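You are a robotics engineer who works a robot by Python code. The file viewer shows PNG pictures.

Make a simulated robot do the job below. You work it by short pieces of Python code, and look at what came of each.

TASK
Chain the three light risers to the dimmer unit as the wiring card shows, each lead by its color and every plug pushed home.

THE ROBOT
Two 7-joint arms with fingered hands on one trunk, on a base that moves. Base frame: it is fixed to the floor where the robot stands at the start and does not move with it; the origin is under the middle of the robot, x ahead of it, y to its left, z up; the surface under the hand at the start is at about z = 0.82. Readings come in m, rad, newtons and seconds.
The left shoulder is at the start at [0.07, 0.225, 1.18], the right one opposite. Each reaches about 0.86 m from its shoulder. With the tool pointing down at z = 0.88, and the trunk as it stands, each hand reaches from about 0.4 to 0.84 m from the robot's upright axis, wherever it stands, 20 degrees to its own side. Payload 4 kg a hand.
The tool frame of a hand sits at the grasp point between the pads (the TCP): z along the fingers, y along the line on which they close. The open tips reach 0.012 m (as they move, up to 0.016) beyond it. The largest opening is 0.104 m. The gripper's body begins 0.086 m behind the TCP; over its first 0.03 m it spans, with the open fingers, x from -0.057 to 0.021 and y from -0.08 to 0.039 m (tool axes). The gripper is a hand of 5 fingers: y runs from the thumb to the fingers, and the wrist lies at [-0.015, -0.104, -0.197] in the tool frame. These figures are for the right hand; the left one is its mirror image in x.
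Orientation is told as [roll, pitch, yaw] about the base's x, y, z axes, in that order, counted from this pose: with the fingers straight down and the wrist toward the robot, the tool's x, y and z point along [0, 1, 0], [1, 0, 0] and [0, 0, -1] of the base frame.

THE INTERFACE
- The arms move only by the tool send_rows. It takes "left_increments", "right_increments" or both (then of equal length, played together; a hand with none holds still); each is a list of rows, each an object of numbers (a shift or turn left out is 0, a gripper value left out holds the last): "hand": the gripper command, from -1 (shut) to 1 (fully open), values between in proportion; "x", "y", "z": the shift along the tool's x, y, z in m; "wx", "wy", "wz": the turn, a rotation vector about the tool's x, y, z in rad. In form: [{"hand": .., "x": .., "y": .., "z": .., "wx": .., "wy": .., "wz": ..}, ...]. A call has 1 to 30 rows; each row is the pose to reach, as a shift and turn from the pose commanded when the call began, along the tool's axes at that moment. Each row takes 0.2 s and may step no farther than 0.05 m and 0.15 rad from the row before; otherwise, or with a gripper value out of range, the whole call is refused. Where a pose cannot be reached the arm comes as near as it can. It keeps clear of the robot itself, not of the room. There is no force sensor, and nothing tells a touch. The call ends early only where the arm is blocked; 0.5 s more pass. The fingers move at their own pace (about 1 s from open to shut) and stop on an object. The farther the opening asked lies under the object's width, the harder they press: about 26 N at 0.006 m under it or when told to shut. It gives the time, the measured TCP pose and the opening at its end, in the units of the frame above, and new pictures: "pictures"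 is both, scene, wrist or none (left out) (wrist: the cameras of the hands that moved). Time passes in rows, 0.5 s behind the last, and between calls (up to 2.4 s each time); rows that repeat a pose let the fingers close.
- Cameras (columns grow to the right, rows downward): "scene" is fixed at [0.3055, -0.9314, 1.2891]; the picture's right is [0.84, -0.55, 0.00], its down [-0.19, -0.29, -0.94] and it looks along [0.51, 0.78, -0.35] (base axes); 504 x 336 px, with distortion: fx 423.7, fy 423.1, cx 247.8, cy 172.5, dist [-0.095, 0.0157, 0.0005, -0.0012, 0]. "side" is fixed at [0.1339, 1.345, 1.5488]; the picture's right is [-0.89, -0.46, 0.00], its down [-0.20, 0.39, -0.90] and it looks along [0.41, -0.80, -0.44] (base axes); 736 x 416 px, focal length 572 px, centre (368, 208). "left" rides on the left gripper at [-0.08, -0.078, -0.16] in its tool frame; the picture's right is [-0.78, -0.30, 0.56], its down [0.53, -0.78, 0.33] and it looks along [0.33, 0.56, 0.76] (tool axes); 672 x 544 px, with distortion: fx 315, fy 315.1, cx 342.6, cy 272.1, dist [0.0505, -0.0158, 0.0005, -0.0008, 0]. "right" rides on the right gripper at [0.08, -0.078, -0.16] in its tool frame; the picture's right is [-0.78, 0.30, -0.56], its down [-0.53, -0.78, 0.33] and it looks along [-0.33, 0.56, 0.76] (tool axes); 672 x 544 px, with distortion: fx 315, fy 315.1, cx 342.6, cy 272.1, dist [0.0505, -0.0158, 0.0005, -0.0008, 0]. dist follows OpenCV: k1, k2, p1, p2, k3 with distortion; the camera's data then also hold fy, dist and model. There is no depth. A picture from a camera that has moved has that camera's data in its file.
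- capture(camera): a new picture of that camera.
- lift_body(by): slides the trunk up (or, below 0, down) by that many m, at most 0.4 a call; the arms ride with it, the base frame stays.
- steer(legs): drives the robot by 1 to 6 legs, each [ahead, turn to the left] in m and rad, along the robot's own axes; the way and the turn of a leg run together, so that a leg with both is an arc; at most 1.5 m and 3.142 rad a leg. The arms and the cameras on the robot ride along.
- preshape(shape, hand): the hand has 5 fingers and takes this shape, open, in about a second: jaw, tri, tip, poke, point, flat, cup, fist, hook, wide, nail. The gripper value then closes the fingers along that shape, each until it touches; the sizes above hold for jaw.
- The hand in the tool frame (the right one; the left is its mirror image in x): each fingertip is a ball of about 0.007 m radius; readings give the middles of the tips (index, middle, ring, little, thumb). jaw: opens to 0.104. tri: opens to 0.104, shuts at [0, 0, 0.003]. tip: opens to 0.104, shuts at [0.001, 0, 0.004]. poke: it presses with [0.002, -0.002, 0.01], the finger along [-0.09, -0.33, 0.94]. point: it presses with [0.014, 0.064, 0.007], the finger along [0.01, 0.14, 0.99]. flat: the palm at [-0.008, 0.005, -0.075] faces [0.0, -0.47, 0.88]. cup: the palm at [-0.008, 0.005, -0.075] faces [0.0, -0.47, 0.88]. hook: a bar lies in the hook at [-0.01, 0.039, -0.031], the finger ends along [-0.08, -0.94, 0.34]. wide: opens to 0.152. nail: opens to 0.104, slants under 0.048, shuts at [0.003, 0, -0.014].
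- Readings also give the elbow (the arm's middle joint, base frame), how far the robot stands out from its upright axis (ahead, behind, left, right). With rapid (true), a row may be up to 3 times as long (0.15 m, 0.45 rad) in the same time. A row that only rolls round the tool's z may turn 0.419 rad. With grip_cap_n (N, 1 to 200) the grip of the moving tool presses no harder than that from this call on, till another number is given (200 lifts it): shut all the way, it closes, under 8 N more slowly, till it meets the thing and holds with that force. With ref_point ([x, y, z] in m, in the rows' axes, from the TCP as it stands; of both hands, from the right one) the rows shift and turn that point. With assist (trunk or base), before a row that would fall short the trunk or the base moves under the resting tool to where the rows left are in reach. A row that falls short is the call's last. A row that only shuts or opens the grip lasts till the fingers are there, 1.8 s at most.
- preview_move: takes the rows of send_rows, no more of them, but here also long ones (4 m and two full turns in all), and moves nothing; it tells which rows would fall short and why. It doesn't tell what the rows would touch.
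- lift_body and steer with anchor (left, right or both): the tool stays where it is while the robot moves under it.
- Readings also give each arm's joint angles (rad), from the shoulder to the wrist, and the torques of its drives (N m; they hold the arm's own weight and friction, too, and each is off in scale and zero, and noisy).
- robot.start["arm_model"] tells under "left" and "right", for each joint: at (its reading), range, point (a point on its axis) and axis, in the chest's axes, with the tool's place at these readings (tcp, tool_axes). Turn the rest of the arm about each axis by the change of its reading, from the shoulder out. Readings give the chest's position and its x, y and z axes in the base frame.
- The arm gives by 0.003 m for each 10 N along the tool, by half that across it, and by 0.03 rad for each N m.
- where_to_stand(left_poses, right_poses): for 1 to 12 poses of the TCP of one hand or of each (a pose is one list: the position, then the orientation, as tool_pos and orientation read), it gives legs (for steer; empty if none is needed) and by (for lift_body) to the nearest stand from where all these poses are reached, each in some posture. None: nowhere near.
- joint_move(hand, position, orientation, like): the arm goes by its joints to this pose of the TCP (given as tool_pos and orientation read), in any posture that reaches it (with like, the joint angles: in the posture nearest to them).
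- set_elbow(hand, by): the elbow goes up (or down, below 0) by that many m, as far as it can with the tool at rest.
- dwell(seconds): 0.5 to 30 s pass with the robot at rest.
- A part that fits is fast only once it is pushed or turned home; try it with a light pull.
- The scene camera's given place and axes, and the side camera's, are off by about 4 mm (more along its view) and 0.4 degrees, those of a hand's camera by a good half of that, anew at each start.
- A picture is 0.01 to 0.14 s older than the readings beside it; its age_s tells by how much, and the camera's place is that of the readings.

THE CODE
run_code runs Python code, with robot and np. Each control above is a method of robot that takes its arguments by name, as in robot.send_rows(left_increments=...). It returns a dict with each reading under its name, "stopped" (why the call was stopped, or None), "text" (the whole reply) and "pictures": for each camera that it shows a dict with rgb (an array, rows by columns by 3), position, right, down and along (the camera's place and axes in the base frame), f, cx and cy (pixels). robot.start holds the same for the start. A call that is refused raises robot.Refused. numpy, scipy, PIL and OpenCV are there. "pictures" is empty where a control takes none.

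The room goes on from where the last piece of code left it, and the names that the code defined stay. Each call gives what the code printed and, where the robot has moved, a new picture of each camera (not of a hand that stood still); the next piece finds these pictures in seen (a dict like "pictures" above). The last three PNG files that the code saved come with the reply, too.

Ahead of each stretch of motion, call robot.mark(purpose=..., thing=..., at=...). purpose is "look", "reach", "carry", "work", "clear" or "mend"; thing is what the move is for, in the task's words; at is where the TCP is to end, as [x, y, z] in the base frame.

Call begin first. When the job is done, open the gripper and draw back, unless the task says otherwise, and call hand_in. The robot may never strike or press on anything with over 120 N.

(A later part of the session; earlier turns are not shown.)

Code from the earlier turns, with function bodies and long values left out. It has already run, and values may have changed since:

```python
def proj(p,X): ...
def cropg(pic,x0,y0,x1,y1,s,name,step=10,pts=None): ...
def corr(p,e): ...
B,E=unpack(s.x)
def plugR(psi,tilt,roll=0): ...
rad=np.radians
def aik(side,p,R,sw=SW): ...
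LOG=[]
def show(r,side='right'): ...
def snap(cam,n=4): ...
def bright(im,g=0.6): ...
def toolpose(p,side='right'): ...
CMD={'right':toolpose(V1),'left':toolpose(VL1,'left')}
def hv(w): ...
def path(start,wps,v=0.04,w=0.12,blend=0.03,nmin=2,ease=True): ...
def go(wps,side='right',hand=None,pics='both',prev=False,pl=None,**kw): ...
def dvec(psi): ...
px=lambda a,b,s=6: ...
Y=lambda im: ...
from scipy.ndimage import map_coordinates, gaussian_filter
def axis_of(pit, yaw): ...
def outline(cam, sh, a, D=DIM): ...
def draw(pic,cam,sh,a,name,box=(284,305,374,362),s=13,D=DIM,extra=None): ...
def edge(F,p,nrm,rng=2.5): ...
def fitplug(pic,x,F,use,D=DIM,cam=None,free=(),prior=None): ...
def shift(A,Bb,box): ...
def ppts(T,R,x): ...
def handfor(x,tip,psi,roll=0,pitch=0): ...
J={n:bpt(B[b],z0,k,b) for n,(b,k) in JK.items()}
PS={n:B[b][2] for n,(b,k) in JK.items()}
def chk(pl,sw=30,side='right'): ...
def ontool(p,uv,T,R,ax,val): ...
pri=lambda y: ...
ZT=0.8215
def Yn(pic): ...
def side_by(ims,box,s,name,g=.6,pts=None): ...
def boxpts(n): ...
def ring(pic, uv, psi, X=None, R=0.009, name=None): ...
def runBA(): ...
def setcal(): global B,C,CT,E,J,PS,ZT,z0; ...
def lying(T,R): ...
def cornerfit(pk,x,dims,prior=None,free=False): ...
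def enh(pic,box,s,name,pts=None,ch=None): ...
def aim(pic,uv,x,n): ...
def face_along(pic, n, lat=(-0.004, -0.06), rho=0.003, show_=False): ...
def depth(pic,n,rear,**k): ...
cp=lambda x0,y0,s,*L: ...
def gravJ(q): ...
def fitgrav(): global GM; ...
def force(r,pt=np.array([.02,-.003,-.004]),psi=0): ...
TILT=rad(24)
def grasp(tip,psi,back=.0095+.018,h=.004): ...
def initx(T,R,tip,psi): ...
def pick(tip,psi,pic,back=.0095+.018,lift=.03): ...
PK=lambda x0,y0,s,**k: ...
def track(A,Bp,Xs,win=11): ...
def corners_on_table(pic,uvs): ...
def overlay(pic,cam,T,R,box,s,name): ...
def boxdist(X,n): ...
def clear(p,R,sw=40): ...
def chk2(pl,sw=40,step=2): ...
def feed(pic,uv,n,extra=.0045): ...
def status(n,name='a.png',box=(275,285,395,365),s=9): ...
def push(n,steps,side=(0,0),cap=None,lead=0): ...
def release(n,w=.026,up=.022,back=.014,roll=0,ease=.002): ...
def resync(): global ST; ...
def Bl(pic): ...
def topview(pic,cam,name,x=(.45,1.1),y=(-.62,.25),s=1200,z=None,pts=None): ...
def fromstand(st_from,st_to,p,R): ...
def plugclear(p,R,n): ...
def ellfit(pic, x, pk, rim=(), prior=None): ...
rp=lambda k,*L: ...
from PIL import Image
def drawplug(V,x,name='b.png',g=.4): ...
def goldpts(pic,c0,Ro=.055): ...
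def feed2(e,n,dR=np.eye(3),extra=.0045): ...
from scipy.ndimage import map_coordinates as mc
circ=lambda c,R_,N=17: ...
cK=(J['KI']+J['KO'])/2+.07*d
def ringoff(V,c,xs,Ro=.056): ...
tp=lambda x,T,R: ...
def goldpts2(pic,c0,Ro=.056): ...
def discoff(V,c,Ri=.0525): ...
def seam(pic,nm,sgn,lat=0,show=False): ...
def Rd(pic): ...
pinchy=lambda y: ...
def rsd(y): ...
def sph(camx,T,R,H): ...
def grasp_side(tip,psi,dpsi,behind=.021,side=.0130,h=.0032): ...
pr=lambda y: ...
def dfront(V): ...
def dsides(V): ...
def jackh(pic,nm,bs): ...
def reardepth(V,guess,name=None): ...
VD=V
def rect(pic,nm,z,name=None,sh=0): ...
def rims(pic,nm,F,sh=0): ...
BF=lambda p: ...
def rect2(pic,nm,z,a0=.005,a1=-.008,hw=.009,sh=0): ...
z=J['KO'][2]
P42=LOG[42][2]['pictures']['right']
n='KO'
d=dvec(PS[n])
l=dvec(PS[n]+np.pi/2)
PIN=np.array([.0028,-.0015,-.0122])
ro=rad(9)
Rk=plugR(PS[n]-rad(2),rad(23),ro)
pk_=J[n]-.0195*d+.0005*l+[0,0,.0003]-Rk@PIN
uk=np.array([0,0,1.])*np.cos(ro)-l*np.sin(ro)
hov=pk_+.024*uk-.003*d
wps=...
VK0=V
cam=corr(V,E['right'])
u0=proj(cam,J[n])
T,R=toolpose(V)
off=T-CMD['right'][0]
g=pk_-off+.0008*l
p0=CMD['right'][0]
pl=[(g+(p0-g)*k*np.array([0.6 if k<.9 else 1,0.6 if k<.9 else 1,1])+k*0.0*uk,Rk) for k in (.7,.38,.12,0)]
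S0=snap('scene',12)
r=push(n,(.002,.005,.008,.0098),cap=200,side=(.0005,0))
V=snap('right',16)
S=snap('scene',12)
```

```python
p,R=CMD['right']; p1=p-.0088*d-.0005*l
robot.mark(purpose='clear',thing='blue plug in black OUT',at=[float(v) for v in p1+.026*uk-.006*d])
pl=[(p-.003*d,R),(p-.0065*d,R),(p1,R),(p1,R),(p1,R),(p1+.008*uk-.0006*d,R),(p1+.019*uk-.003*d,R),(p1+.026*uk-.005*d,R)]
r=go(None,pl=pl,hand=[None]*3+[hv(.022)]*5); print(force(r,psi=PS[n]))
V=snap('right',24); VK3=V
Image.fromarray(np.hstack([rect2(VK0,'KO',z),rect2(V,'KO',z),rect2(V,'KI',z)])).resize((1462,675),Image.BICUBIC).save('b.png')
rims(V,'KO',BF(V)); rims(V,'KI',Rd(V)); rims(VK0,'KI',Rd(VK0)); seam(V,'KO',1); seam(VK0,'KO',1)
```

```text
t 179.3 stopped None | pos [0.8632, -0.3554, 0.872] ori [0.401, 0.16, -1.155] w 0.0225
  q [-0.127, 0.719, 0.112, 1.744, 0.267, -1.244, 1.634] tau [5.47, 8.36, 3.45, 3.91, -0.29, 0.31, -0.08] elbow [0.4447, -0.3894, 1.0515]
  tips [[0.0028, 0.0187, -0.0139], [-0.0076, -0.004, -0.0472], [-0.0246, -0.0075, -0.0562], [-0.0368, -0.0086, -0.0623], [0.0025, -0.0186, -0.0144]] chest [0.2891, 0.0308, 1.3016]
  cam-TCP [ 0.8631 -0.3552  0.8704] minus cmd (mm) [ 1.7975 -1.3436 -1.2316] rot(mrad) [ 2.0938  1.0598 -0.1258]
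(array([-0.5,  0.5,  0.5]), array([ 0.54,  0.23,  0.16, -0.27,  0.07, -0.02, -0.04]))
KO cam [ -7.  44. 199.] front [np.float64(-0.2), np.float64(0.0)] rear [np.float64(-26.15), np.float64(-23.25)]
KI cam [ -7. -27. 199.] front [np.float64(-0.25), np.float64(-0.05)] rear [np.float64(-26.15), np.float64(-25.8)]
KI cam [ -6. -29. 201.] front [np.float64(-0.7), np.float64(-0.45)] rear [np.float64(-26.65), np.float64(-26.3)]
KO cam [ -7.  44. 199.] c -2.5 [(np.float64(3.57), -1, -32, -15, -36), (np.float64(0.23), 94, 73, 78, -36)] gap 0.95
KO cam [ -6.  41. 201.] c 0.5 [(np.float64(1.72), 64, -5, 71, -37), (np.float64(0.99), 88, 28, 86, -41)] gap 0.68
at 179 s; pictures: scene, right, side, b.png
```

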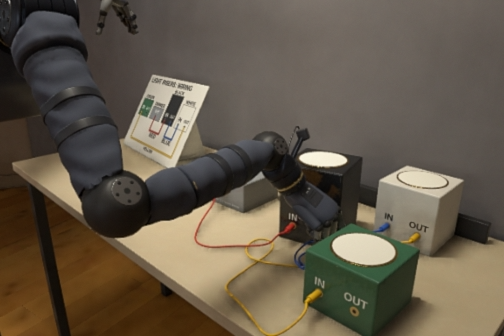

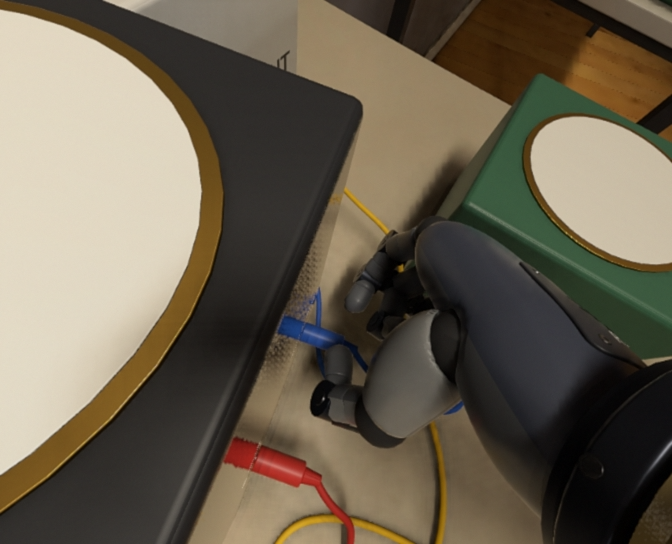

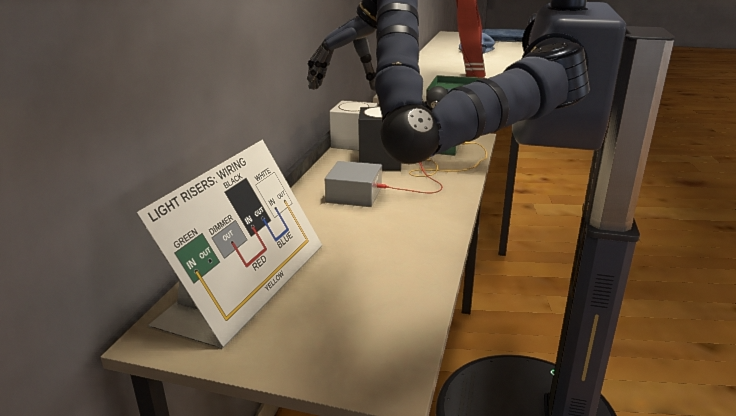

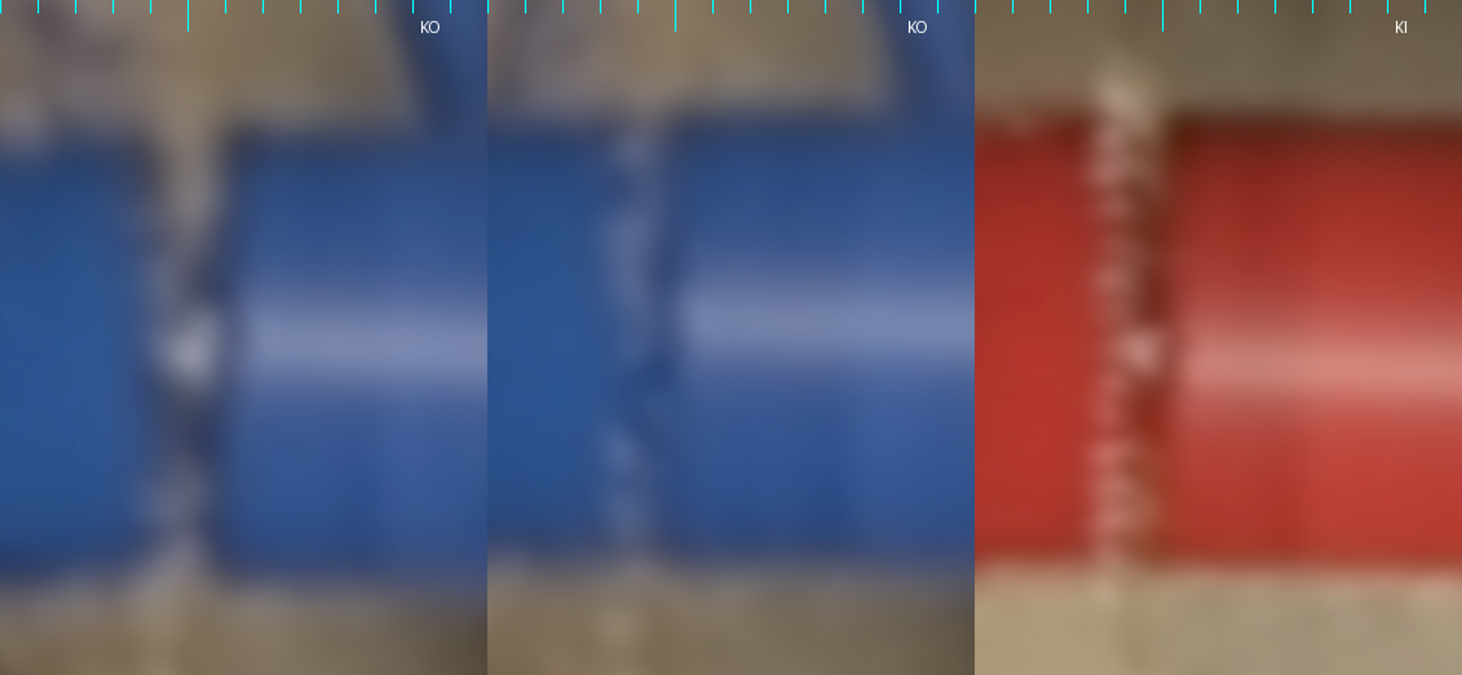

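```python
def faceb(pic,nm,bs):
    cam=corr(pic,E['right']); d_=dvec(PS[nm]); l_=dvec(PS[nm]+np.pi/2); L=pic['rgb'].astype(float).mean(2); out=[]
    for b in bs:
        ks=np.arange(-.004,.004,.00005); pr_=0
        for bb in (-.002,-.001,0,.001,.002):
            P=J[nm]+(b+bb)*l_+ks[:,None]*d_; P[:,2]=ZT+.003; pr_=pr_+mc(L,proj(cam,P)[:,::-1].T,order=3)
        g=np.gradient(gaussian_filter(pr_,5)); i=abs(g[15:-15]).argmax()+15; out.append(round(ks[i]*1000,2))
    return out
YF=lambda p:gaussian_filter(p['rgb'][...,0].astype(float)-p['rgb'][...,2],.4)
def fronts(pic,nm,F):   # start of the highlight stripe along the plug's top, in the plug's axis
    cam=corr(pic,E['right']); d_=dvec(PS[nm]); l_=dvec(PS[nm]+np.pi/2); L=pic['rgb'].astype(float).mean(2)
    ss=np.arange(-.006,.006,.0001); g=mc(L,proj(cam,J[nm]+[0,0,.0058]-.004*d_+ss[:,None]*l_)[:,::-1].T,order=3); c=ss[20+g[20:-20].argmax()]
    ks=np.arange(-.004,.002,.00005); pr_=mc(L,proj(cam,J[nm]+[0,0,.0058]+c*l_+ks[:,None]*d_)[:,::-1].T,order=3)
    g=np.gradient(gaussian_filter(pr_,3)); i=g[:-25].argmin(); return round(ks[i]*1000,2)
P35=LOG[35][2]['pictures']['right']; P27=LOG[27][2]['pictures']['right']; P16=LOG[16][2]['pictures']['right']
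print('P42 WI face',faceb(P42,'WI',(-.035,-.025,-.016,.016,.024)),'front',fronts(P42,'WI',None)); rims(P42,'WI',BF(P42))
print('P42 WO face',faceb(P42,'WO',(-.028,-.02,.016,.025)),'front',fronts(P42,'WO',None)); rims(P42,'WO',YF(P42))
print('P27 WO face',faceb(P27,'WO',(-.028,-.02,.016,.025)),'front',fronts(P27,'WO',None)); rims(P27,'WO',YF(P27))
print('P16 GI face',faceb(P16,'GI',(-.04,-.03,.016,.025)),'front',fronts(P16,'GI',None)); rims(P16,'GI',YF(P16),.001)
print('DO face',faceb(VD,'DO',(-.03,-.02,.016,.025)),dfront(VD),'front',fronts(VD,'DO',None))
print('KO now face',faceb(VK3,'KO',(.02,.03,.04,.05)),'front',fronts(VK3,'KO',None),'KI',fronts(VK3,'KI',None))
print('KO before face',faceb(VK0,'KO',(.02,.03,.04,.05)),'front',fronts(VK0,'KO',None),'KI',fronts(VK0,'KI',None))
```

```text
P42 WI face [np.float64(0.5), np.float64(0.3), np.float64(0.3), np.float64(0.25), np.float64(0.35)] front -1.15
WI cam [-12. -10. 204.] front [np.float64(-0.8), np.float64(-0.4)] rear [np.float64(-25.8), np.float64(-27.4)]
P42 WO face [np.float64(0.55), np.float64(0.4), np.float64(0.4), np.float64(0.35)] front -0.85
WO cam [-12.  60. 204.] front [np.float64(-0.8), np.float64(-0.3)] rear [np.float64(-25.3), np.float64(-25.1)]
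P27 WO face [np.float64(1.55), np.float64(0.55), np.float64(0.9), np.float64(1.05)] front -1.0
WO cam [-19.  15. 202.] front [np.float64(-0.55), np.float64(-0.3)] rear [np.float64(-26.5), np.float64(-25.95)]
P16 GI face [np.float64(1.5), np.float64(1.55), np.float64(1.95), np.float64(1.95)] front 0.7
GI cam [-23.  73. 200.] front [np.float64(2.6), np.float64(1.9)] rear [np.float64(-24.4), np.float64(-24.25)]
DO face [np.float64(2.0), np.float64(3.2), np.float64(1.3), np.float64(1.5)] [-1.2  2.9 -1.   1.  -0.5] front 0.15
KO now face [np.float64(1.3), np.float64(1.3), np.float64(1.4), np.float64(1.5)] front -0.45 KI -0.75
KO before face [np.float64(0.9), np.float64(0.7), np.float64(0.9), np.float64(0.95)] front 0.35 KI -0.9
at 179 s; pictures: none, as the robot has not moved
```

```python
import inspect
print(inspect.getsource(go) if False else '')
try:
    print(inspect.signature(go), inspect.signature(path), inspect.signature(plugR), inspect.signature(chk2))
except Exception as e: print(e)
print(CMD['right'])
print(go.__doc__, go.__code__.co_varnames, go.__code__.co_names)
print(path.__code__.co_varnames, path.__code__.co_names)
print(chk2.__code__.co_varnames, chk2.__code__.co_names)
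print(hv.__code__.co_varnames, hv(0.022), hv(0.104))
print(plugR(rad(24),rad(23),rad(9)))
```

```text
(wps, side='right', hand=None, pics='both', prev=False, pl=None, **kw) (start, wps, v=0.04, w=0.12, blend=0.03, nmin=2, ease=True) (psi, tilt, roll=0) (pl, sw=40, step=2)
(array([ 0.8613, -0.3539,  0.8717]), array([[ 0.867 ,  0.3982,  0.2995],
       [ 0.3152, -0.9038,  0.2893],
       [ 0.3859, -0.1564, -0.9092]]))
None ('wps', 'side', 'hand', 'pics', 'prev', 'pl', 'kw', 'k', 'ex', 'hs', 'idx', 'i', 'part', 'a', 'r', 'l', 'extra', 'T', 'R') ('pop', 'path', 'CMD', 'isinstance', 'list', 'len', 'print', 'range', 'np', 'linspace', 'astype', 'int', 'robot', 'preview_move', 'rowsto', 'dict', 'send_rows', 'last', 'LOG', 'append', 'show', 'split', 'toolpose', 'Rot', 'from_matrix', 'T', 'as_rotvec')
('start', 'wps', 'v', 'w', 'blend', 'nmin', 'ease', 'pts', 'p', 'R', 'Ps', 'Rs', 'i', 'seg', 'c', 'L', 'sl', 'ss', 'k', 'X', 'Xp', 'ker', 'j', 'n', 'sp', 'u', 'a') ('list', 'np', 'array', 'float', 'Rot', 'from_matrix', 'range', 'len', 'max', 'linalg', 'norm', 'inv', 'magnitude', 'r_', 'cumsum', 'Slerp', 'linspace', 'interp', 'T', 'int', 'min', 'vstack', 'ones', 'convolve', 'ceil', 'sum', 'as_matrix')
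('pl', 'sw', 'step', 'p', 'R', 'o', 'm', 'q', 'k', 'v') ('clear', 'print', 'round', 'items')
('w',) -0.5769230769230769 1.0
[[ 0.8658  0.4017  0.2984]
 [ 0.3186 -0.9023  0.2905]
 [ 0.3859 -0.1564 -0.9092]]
at 179 s; pictures: none, as the robot has not moved
```

```python
wps=[(np.array([0.826,-0.333,0.897]),plugR(rad(24),rad(23),rad(12))),(np.array([0.755,-0.30,0.95]),plugR(rad(24),rad(23),rad(15))),(np.array([0.71,-0.29,0.975]),plugR(rad(22),rad(23),rad(15)))]
pl=path(CMD['right'],wps,v=0.03,w=0.1,blend=0.03)
print(len(pl))
chk2(pl,step=1)
go(None,pl=pl,prev=True)
```

```text
9
[ 0.855 -0.35   0.876] {'K': (19, 14), 'G': (28, 2)} (np.float64(0.7), array([-0.11,  0.56,  0.25,  1.78,  0.2 , -1.3 ,  1.47]))
[ 0.84  -0.342  0.887] {'K': (29, 14), 'G': (36, 2)} (np.float64(0.65), array([-0.15,  0.56,  0.27,  1.85,  0.22, -1.35,  1.47]))
[ 0.82  -0.331  0.902] {'K': (42, 14)} (np.float64(0.56), array([-0.2 ,  0.55,  0.3 ,  1.95,  0.25, -1.42,  1.48]))
[ 0.799 -0.321  0.917] {} (np.float64(0.46), array([-0.24,  0.54,  0.34,  2.06,  0.27, -1.48,  1.5 ]))
[ 0.779 -0.311  0.932] {} (np.float64(0.36), array([-0.29,  0.53,  0.37,  2.15,  0.29, -1.55,  1.51]))
[ 0.757 -0.302  0.947] {} (np.float64(0.27), array([-0.33,  0.52,  0.41,  2.25,  0.31, -1.61,  1.52]))
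[ 0.734 -0.295  0.961] {} (np.float64(0.17), array([-0.38,  0.5 ,  0.44,  2.34,  0.31, -1.66,  1.54]))
[ 0.718 -0.292  0.971] {} (np.float64(0.1), array([-0.42,  0.48,  0.46,  2.41,  0.31, -1.7 ,  1.56]))
[ 0.71  -0.29   0.975] {} (np.float64(0.07), array([-0.43,  0.47,  0.48,  2.44,  0.32, -1.72,  1.56]))
[ 0.71  -0.29   0.975] {} (np.float64(0.07), array([-0.43,  0.47,  0.48,  2.44,  0.32, -1.72,  1.56]))
9 rows
every row is in reach
right fingertips at the last pose, as now bent (base frame): [[0.717, -0.312, 0.985], [0.69, -0.307, 1.016], [0.671, -0.312, 1.018], [0.659, -0.316, 1.019], [0.703, -0.279, 0.995]]
at 179 s; pictures: scene, side
```

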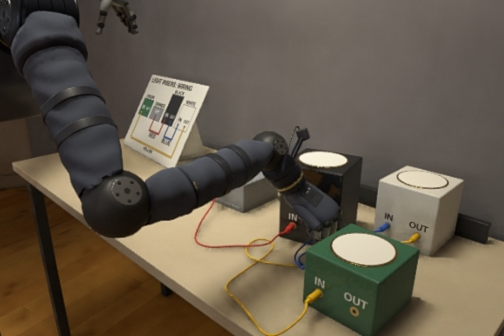

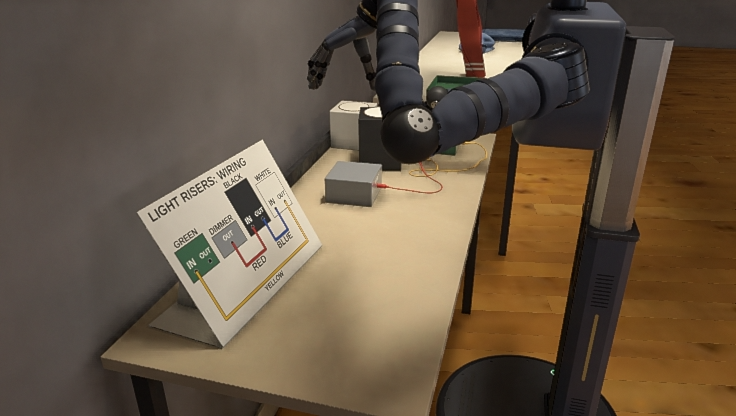

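```python
wps=[(np.array([0.826,-0.333,0.897]),plugR(rad(24),rad(23),rad(11))),(np.array([0.725,-0.292,0.972]),plugR(rad(23),rad(23),rad(13)))]
pl=path(CMD['right'],wps,v=0.024,w=0.1,blend=0.03)
n=len(pl); print(n)
h0=hv(0.022)
hs=[h0]*3+list(np.linspace(h0,1,n-3+1)[1:])
hs[-1]=1; hs[-2]=1
print(np.round(hs,2))
robot.mark(purpose='clear',thing='blue plug in the black riser OUT',at=[0.725,-0.292,0.972])
r=go(None,pl=pl,hand=[float(h) for h in hs])
```

```text
10
[-0.58 -0.58 -0.58 -0.35 -0.13  0.1   0.32  0.55  1.    1.  ]
t 181.8 stopped None | pos [0.7276, -0.2931, 0.9724] ori [0.401, 0.226, -1.169] w 0.098
  q [-0.494, 0.688, 0.38, 2.409, 0.361, -1.63, 1.772] tau [1.42, 6.33, 2.53, 3.92, -0.28, 0.27, 0.0] elbow [0.357, -0.4068, 1.0714]
  tips [[0.0, 0.0546, 0.0046], [-0.0076, -0.004, -0.0472], [-0.0246, -0.0075, -0.0562], [-0.0368, -0.0086, -0.0623], [0.0001, -0.058, 0.0016]] chest [0.2891, 0.0308, 1.3019]
  cam-TCP [ 0.7266 -0.2921  0.9731] minus cmd (mm) [ 1.5511 -0.1437  1.1201] rot(mrad) [-1.0677  2.9936 -1.0584]
at 182 s; pictures: scene, right, side
```

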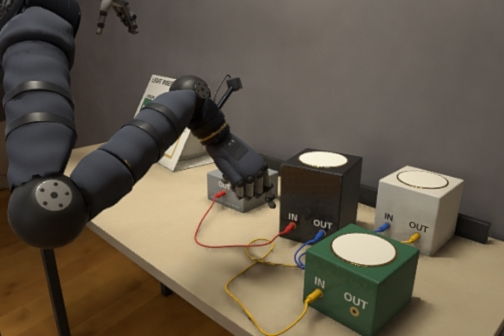

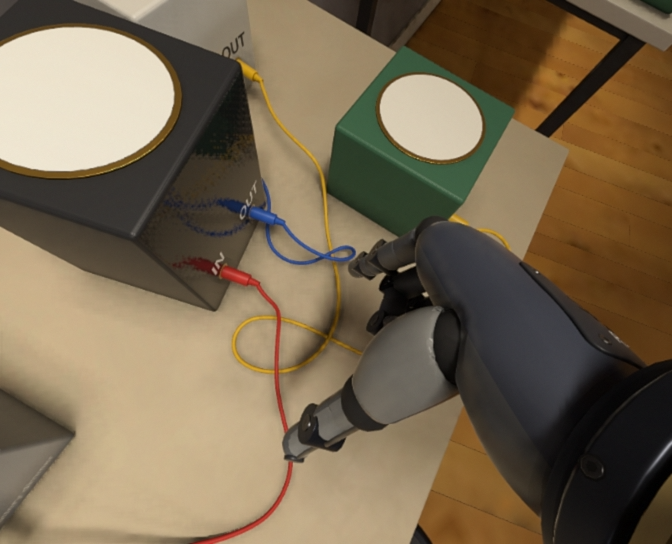

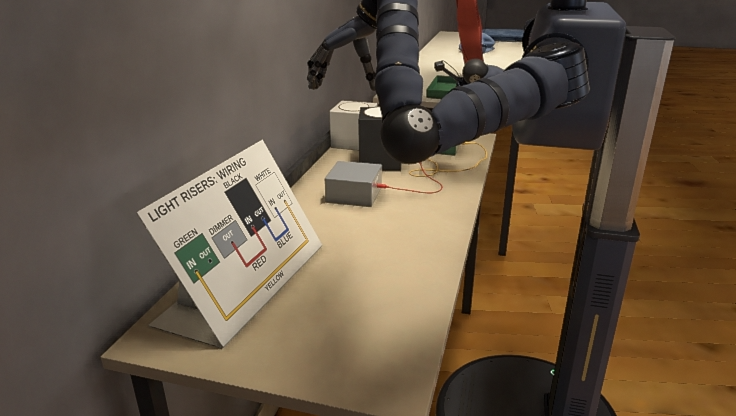

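```python
from PIL import Image
a=robot.capture(camera='scene')['pictures']['scene']['rgb']
Image.fromarray(np.asarray(a).astype('uint8')).crop((180,130,480,336)).resize((1200,824),Image.LANCZOS).save('final_scene.png')
b=robot.capture(camera='side')['pictures']['side']['rgb']
Image.fromarray(np.asarray(b).astype('uint8')).crop((120,110,500,360)).resize((1330,875),Image.LANCZOS).save('final_side.png')
```

```text
at 182 s; pictures: final_scene.png, final_side.png
```

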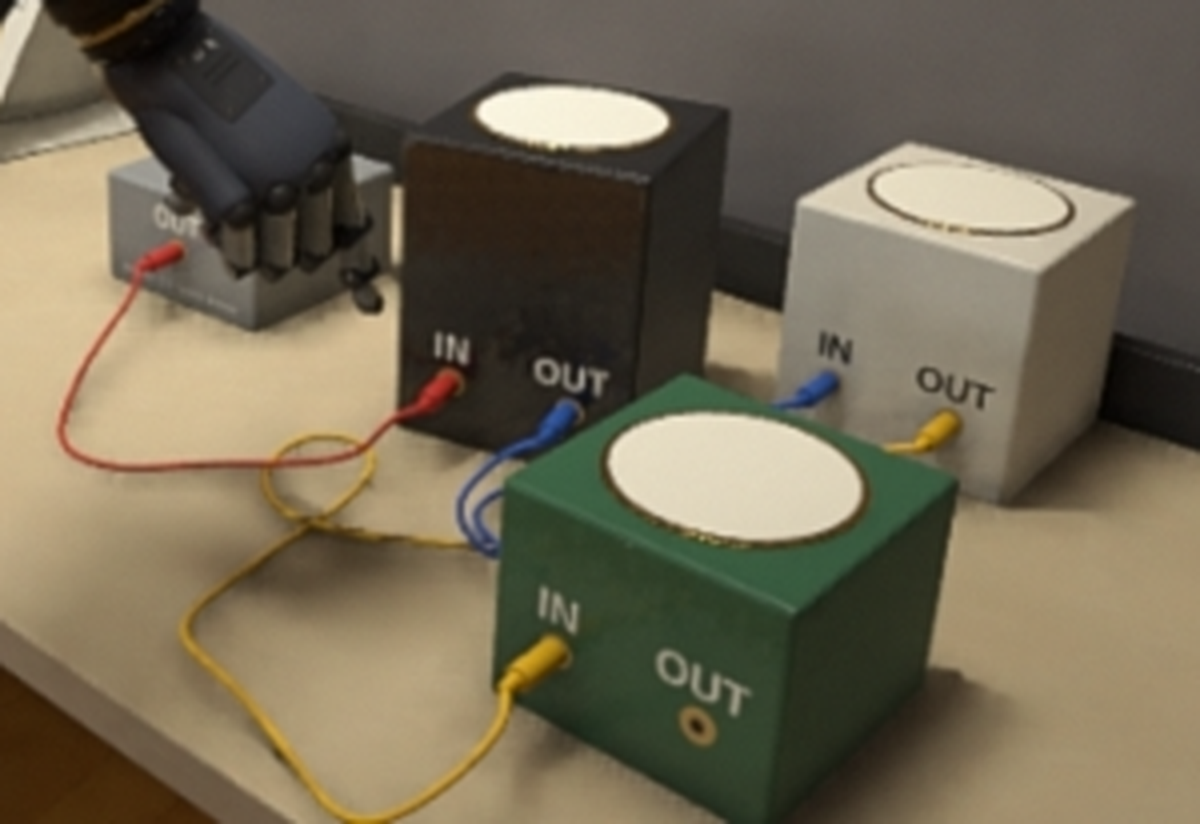

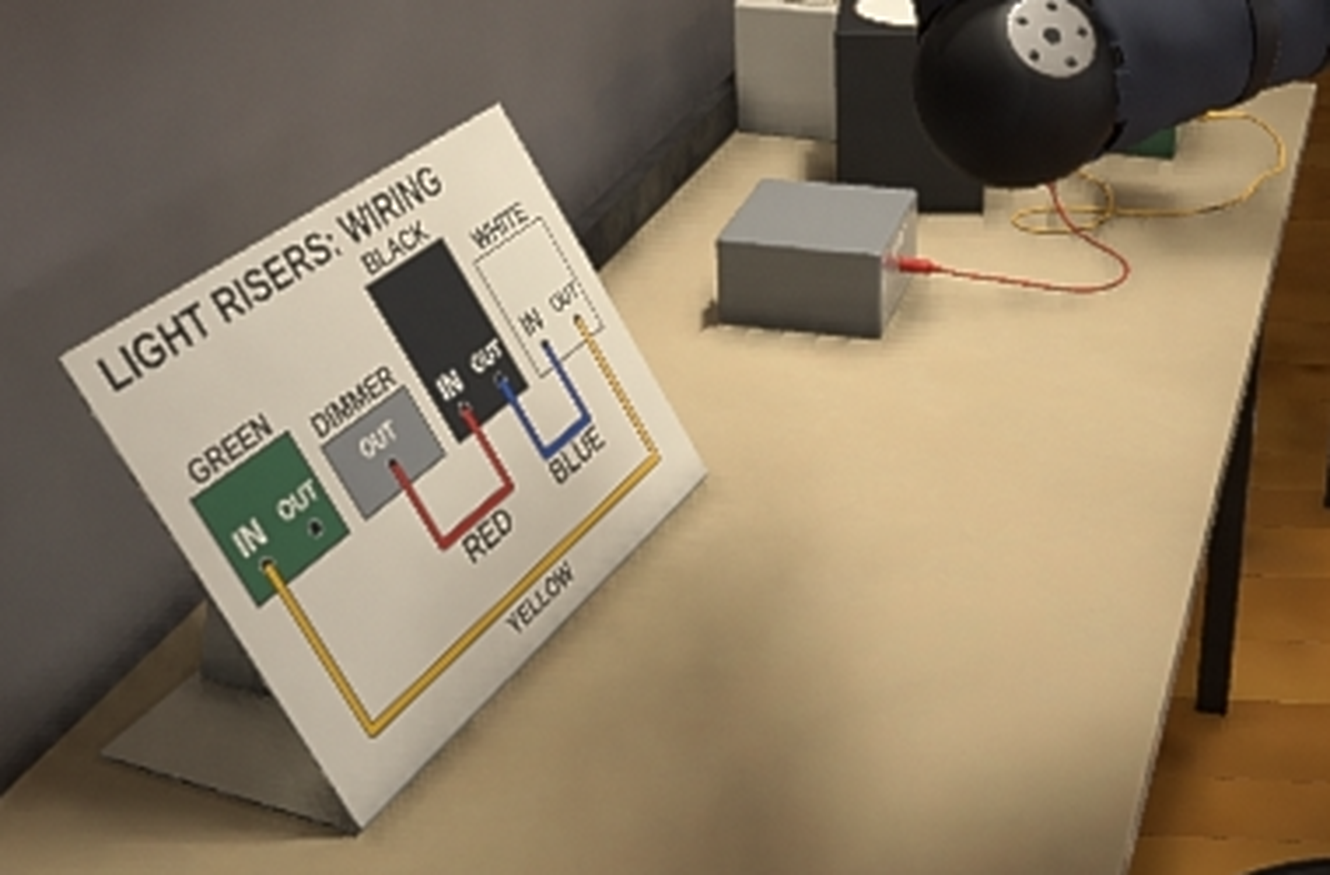

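Request:
hand_in()

```text
Handed in.
```

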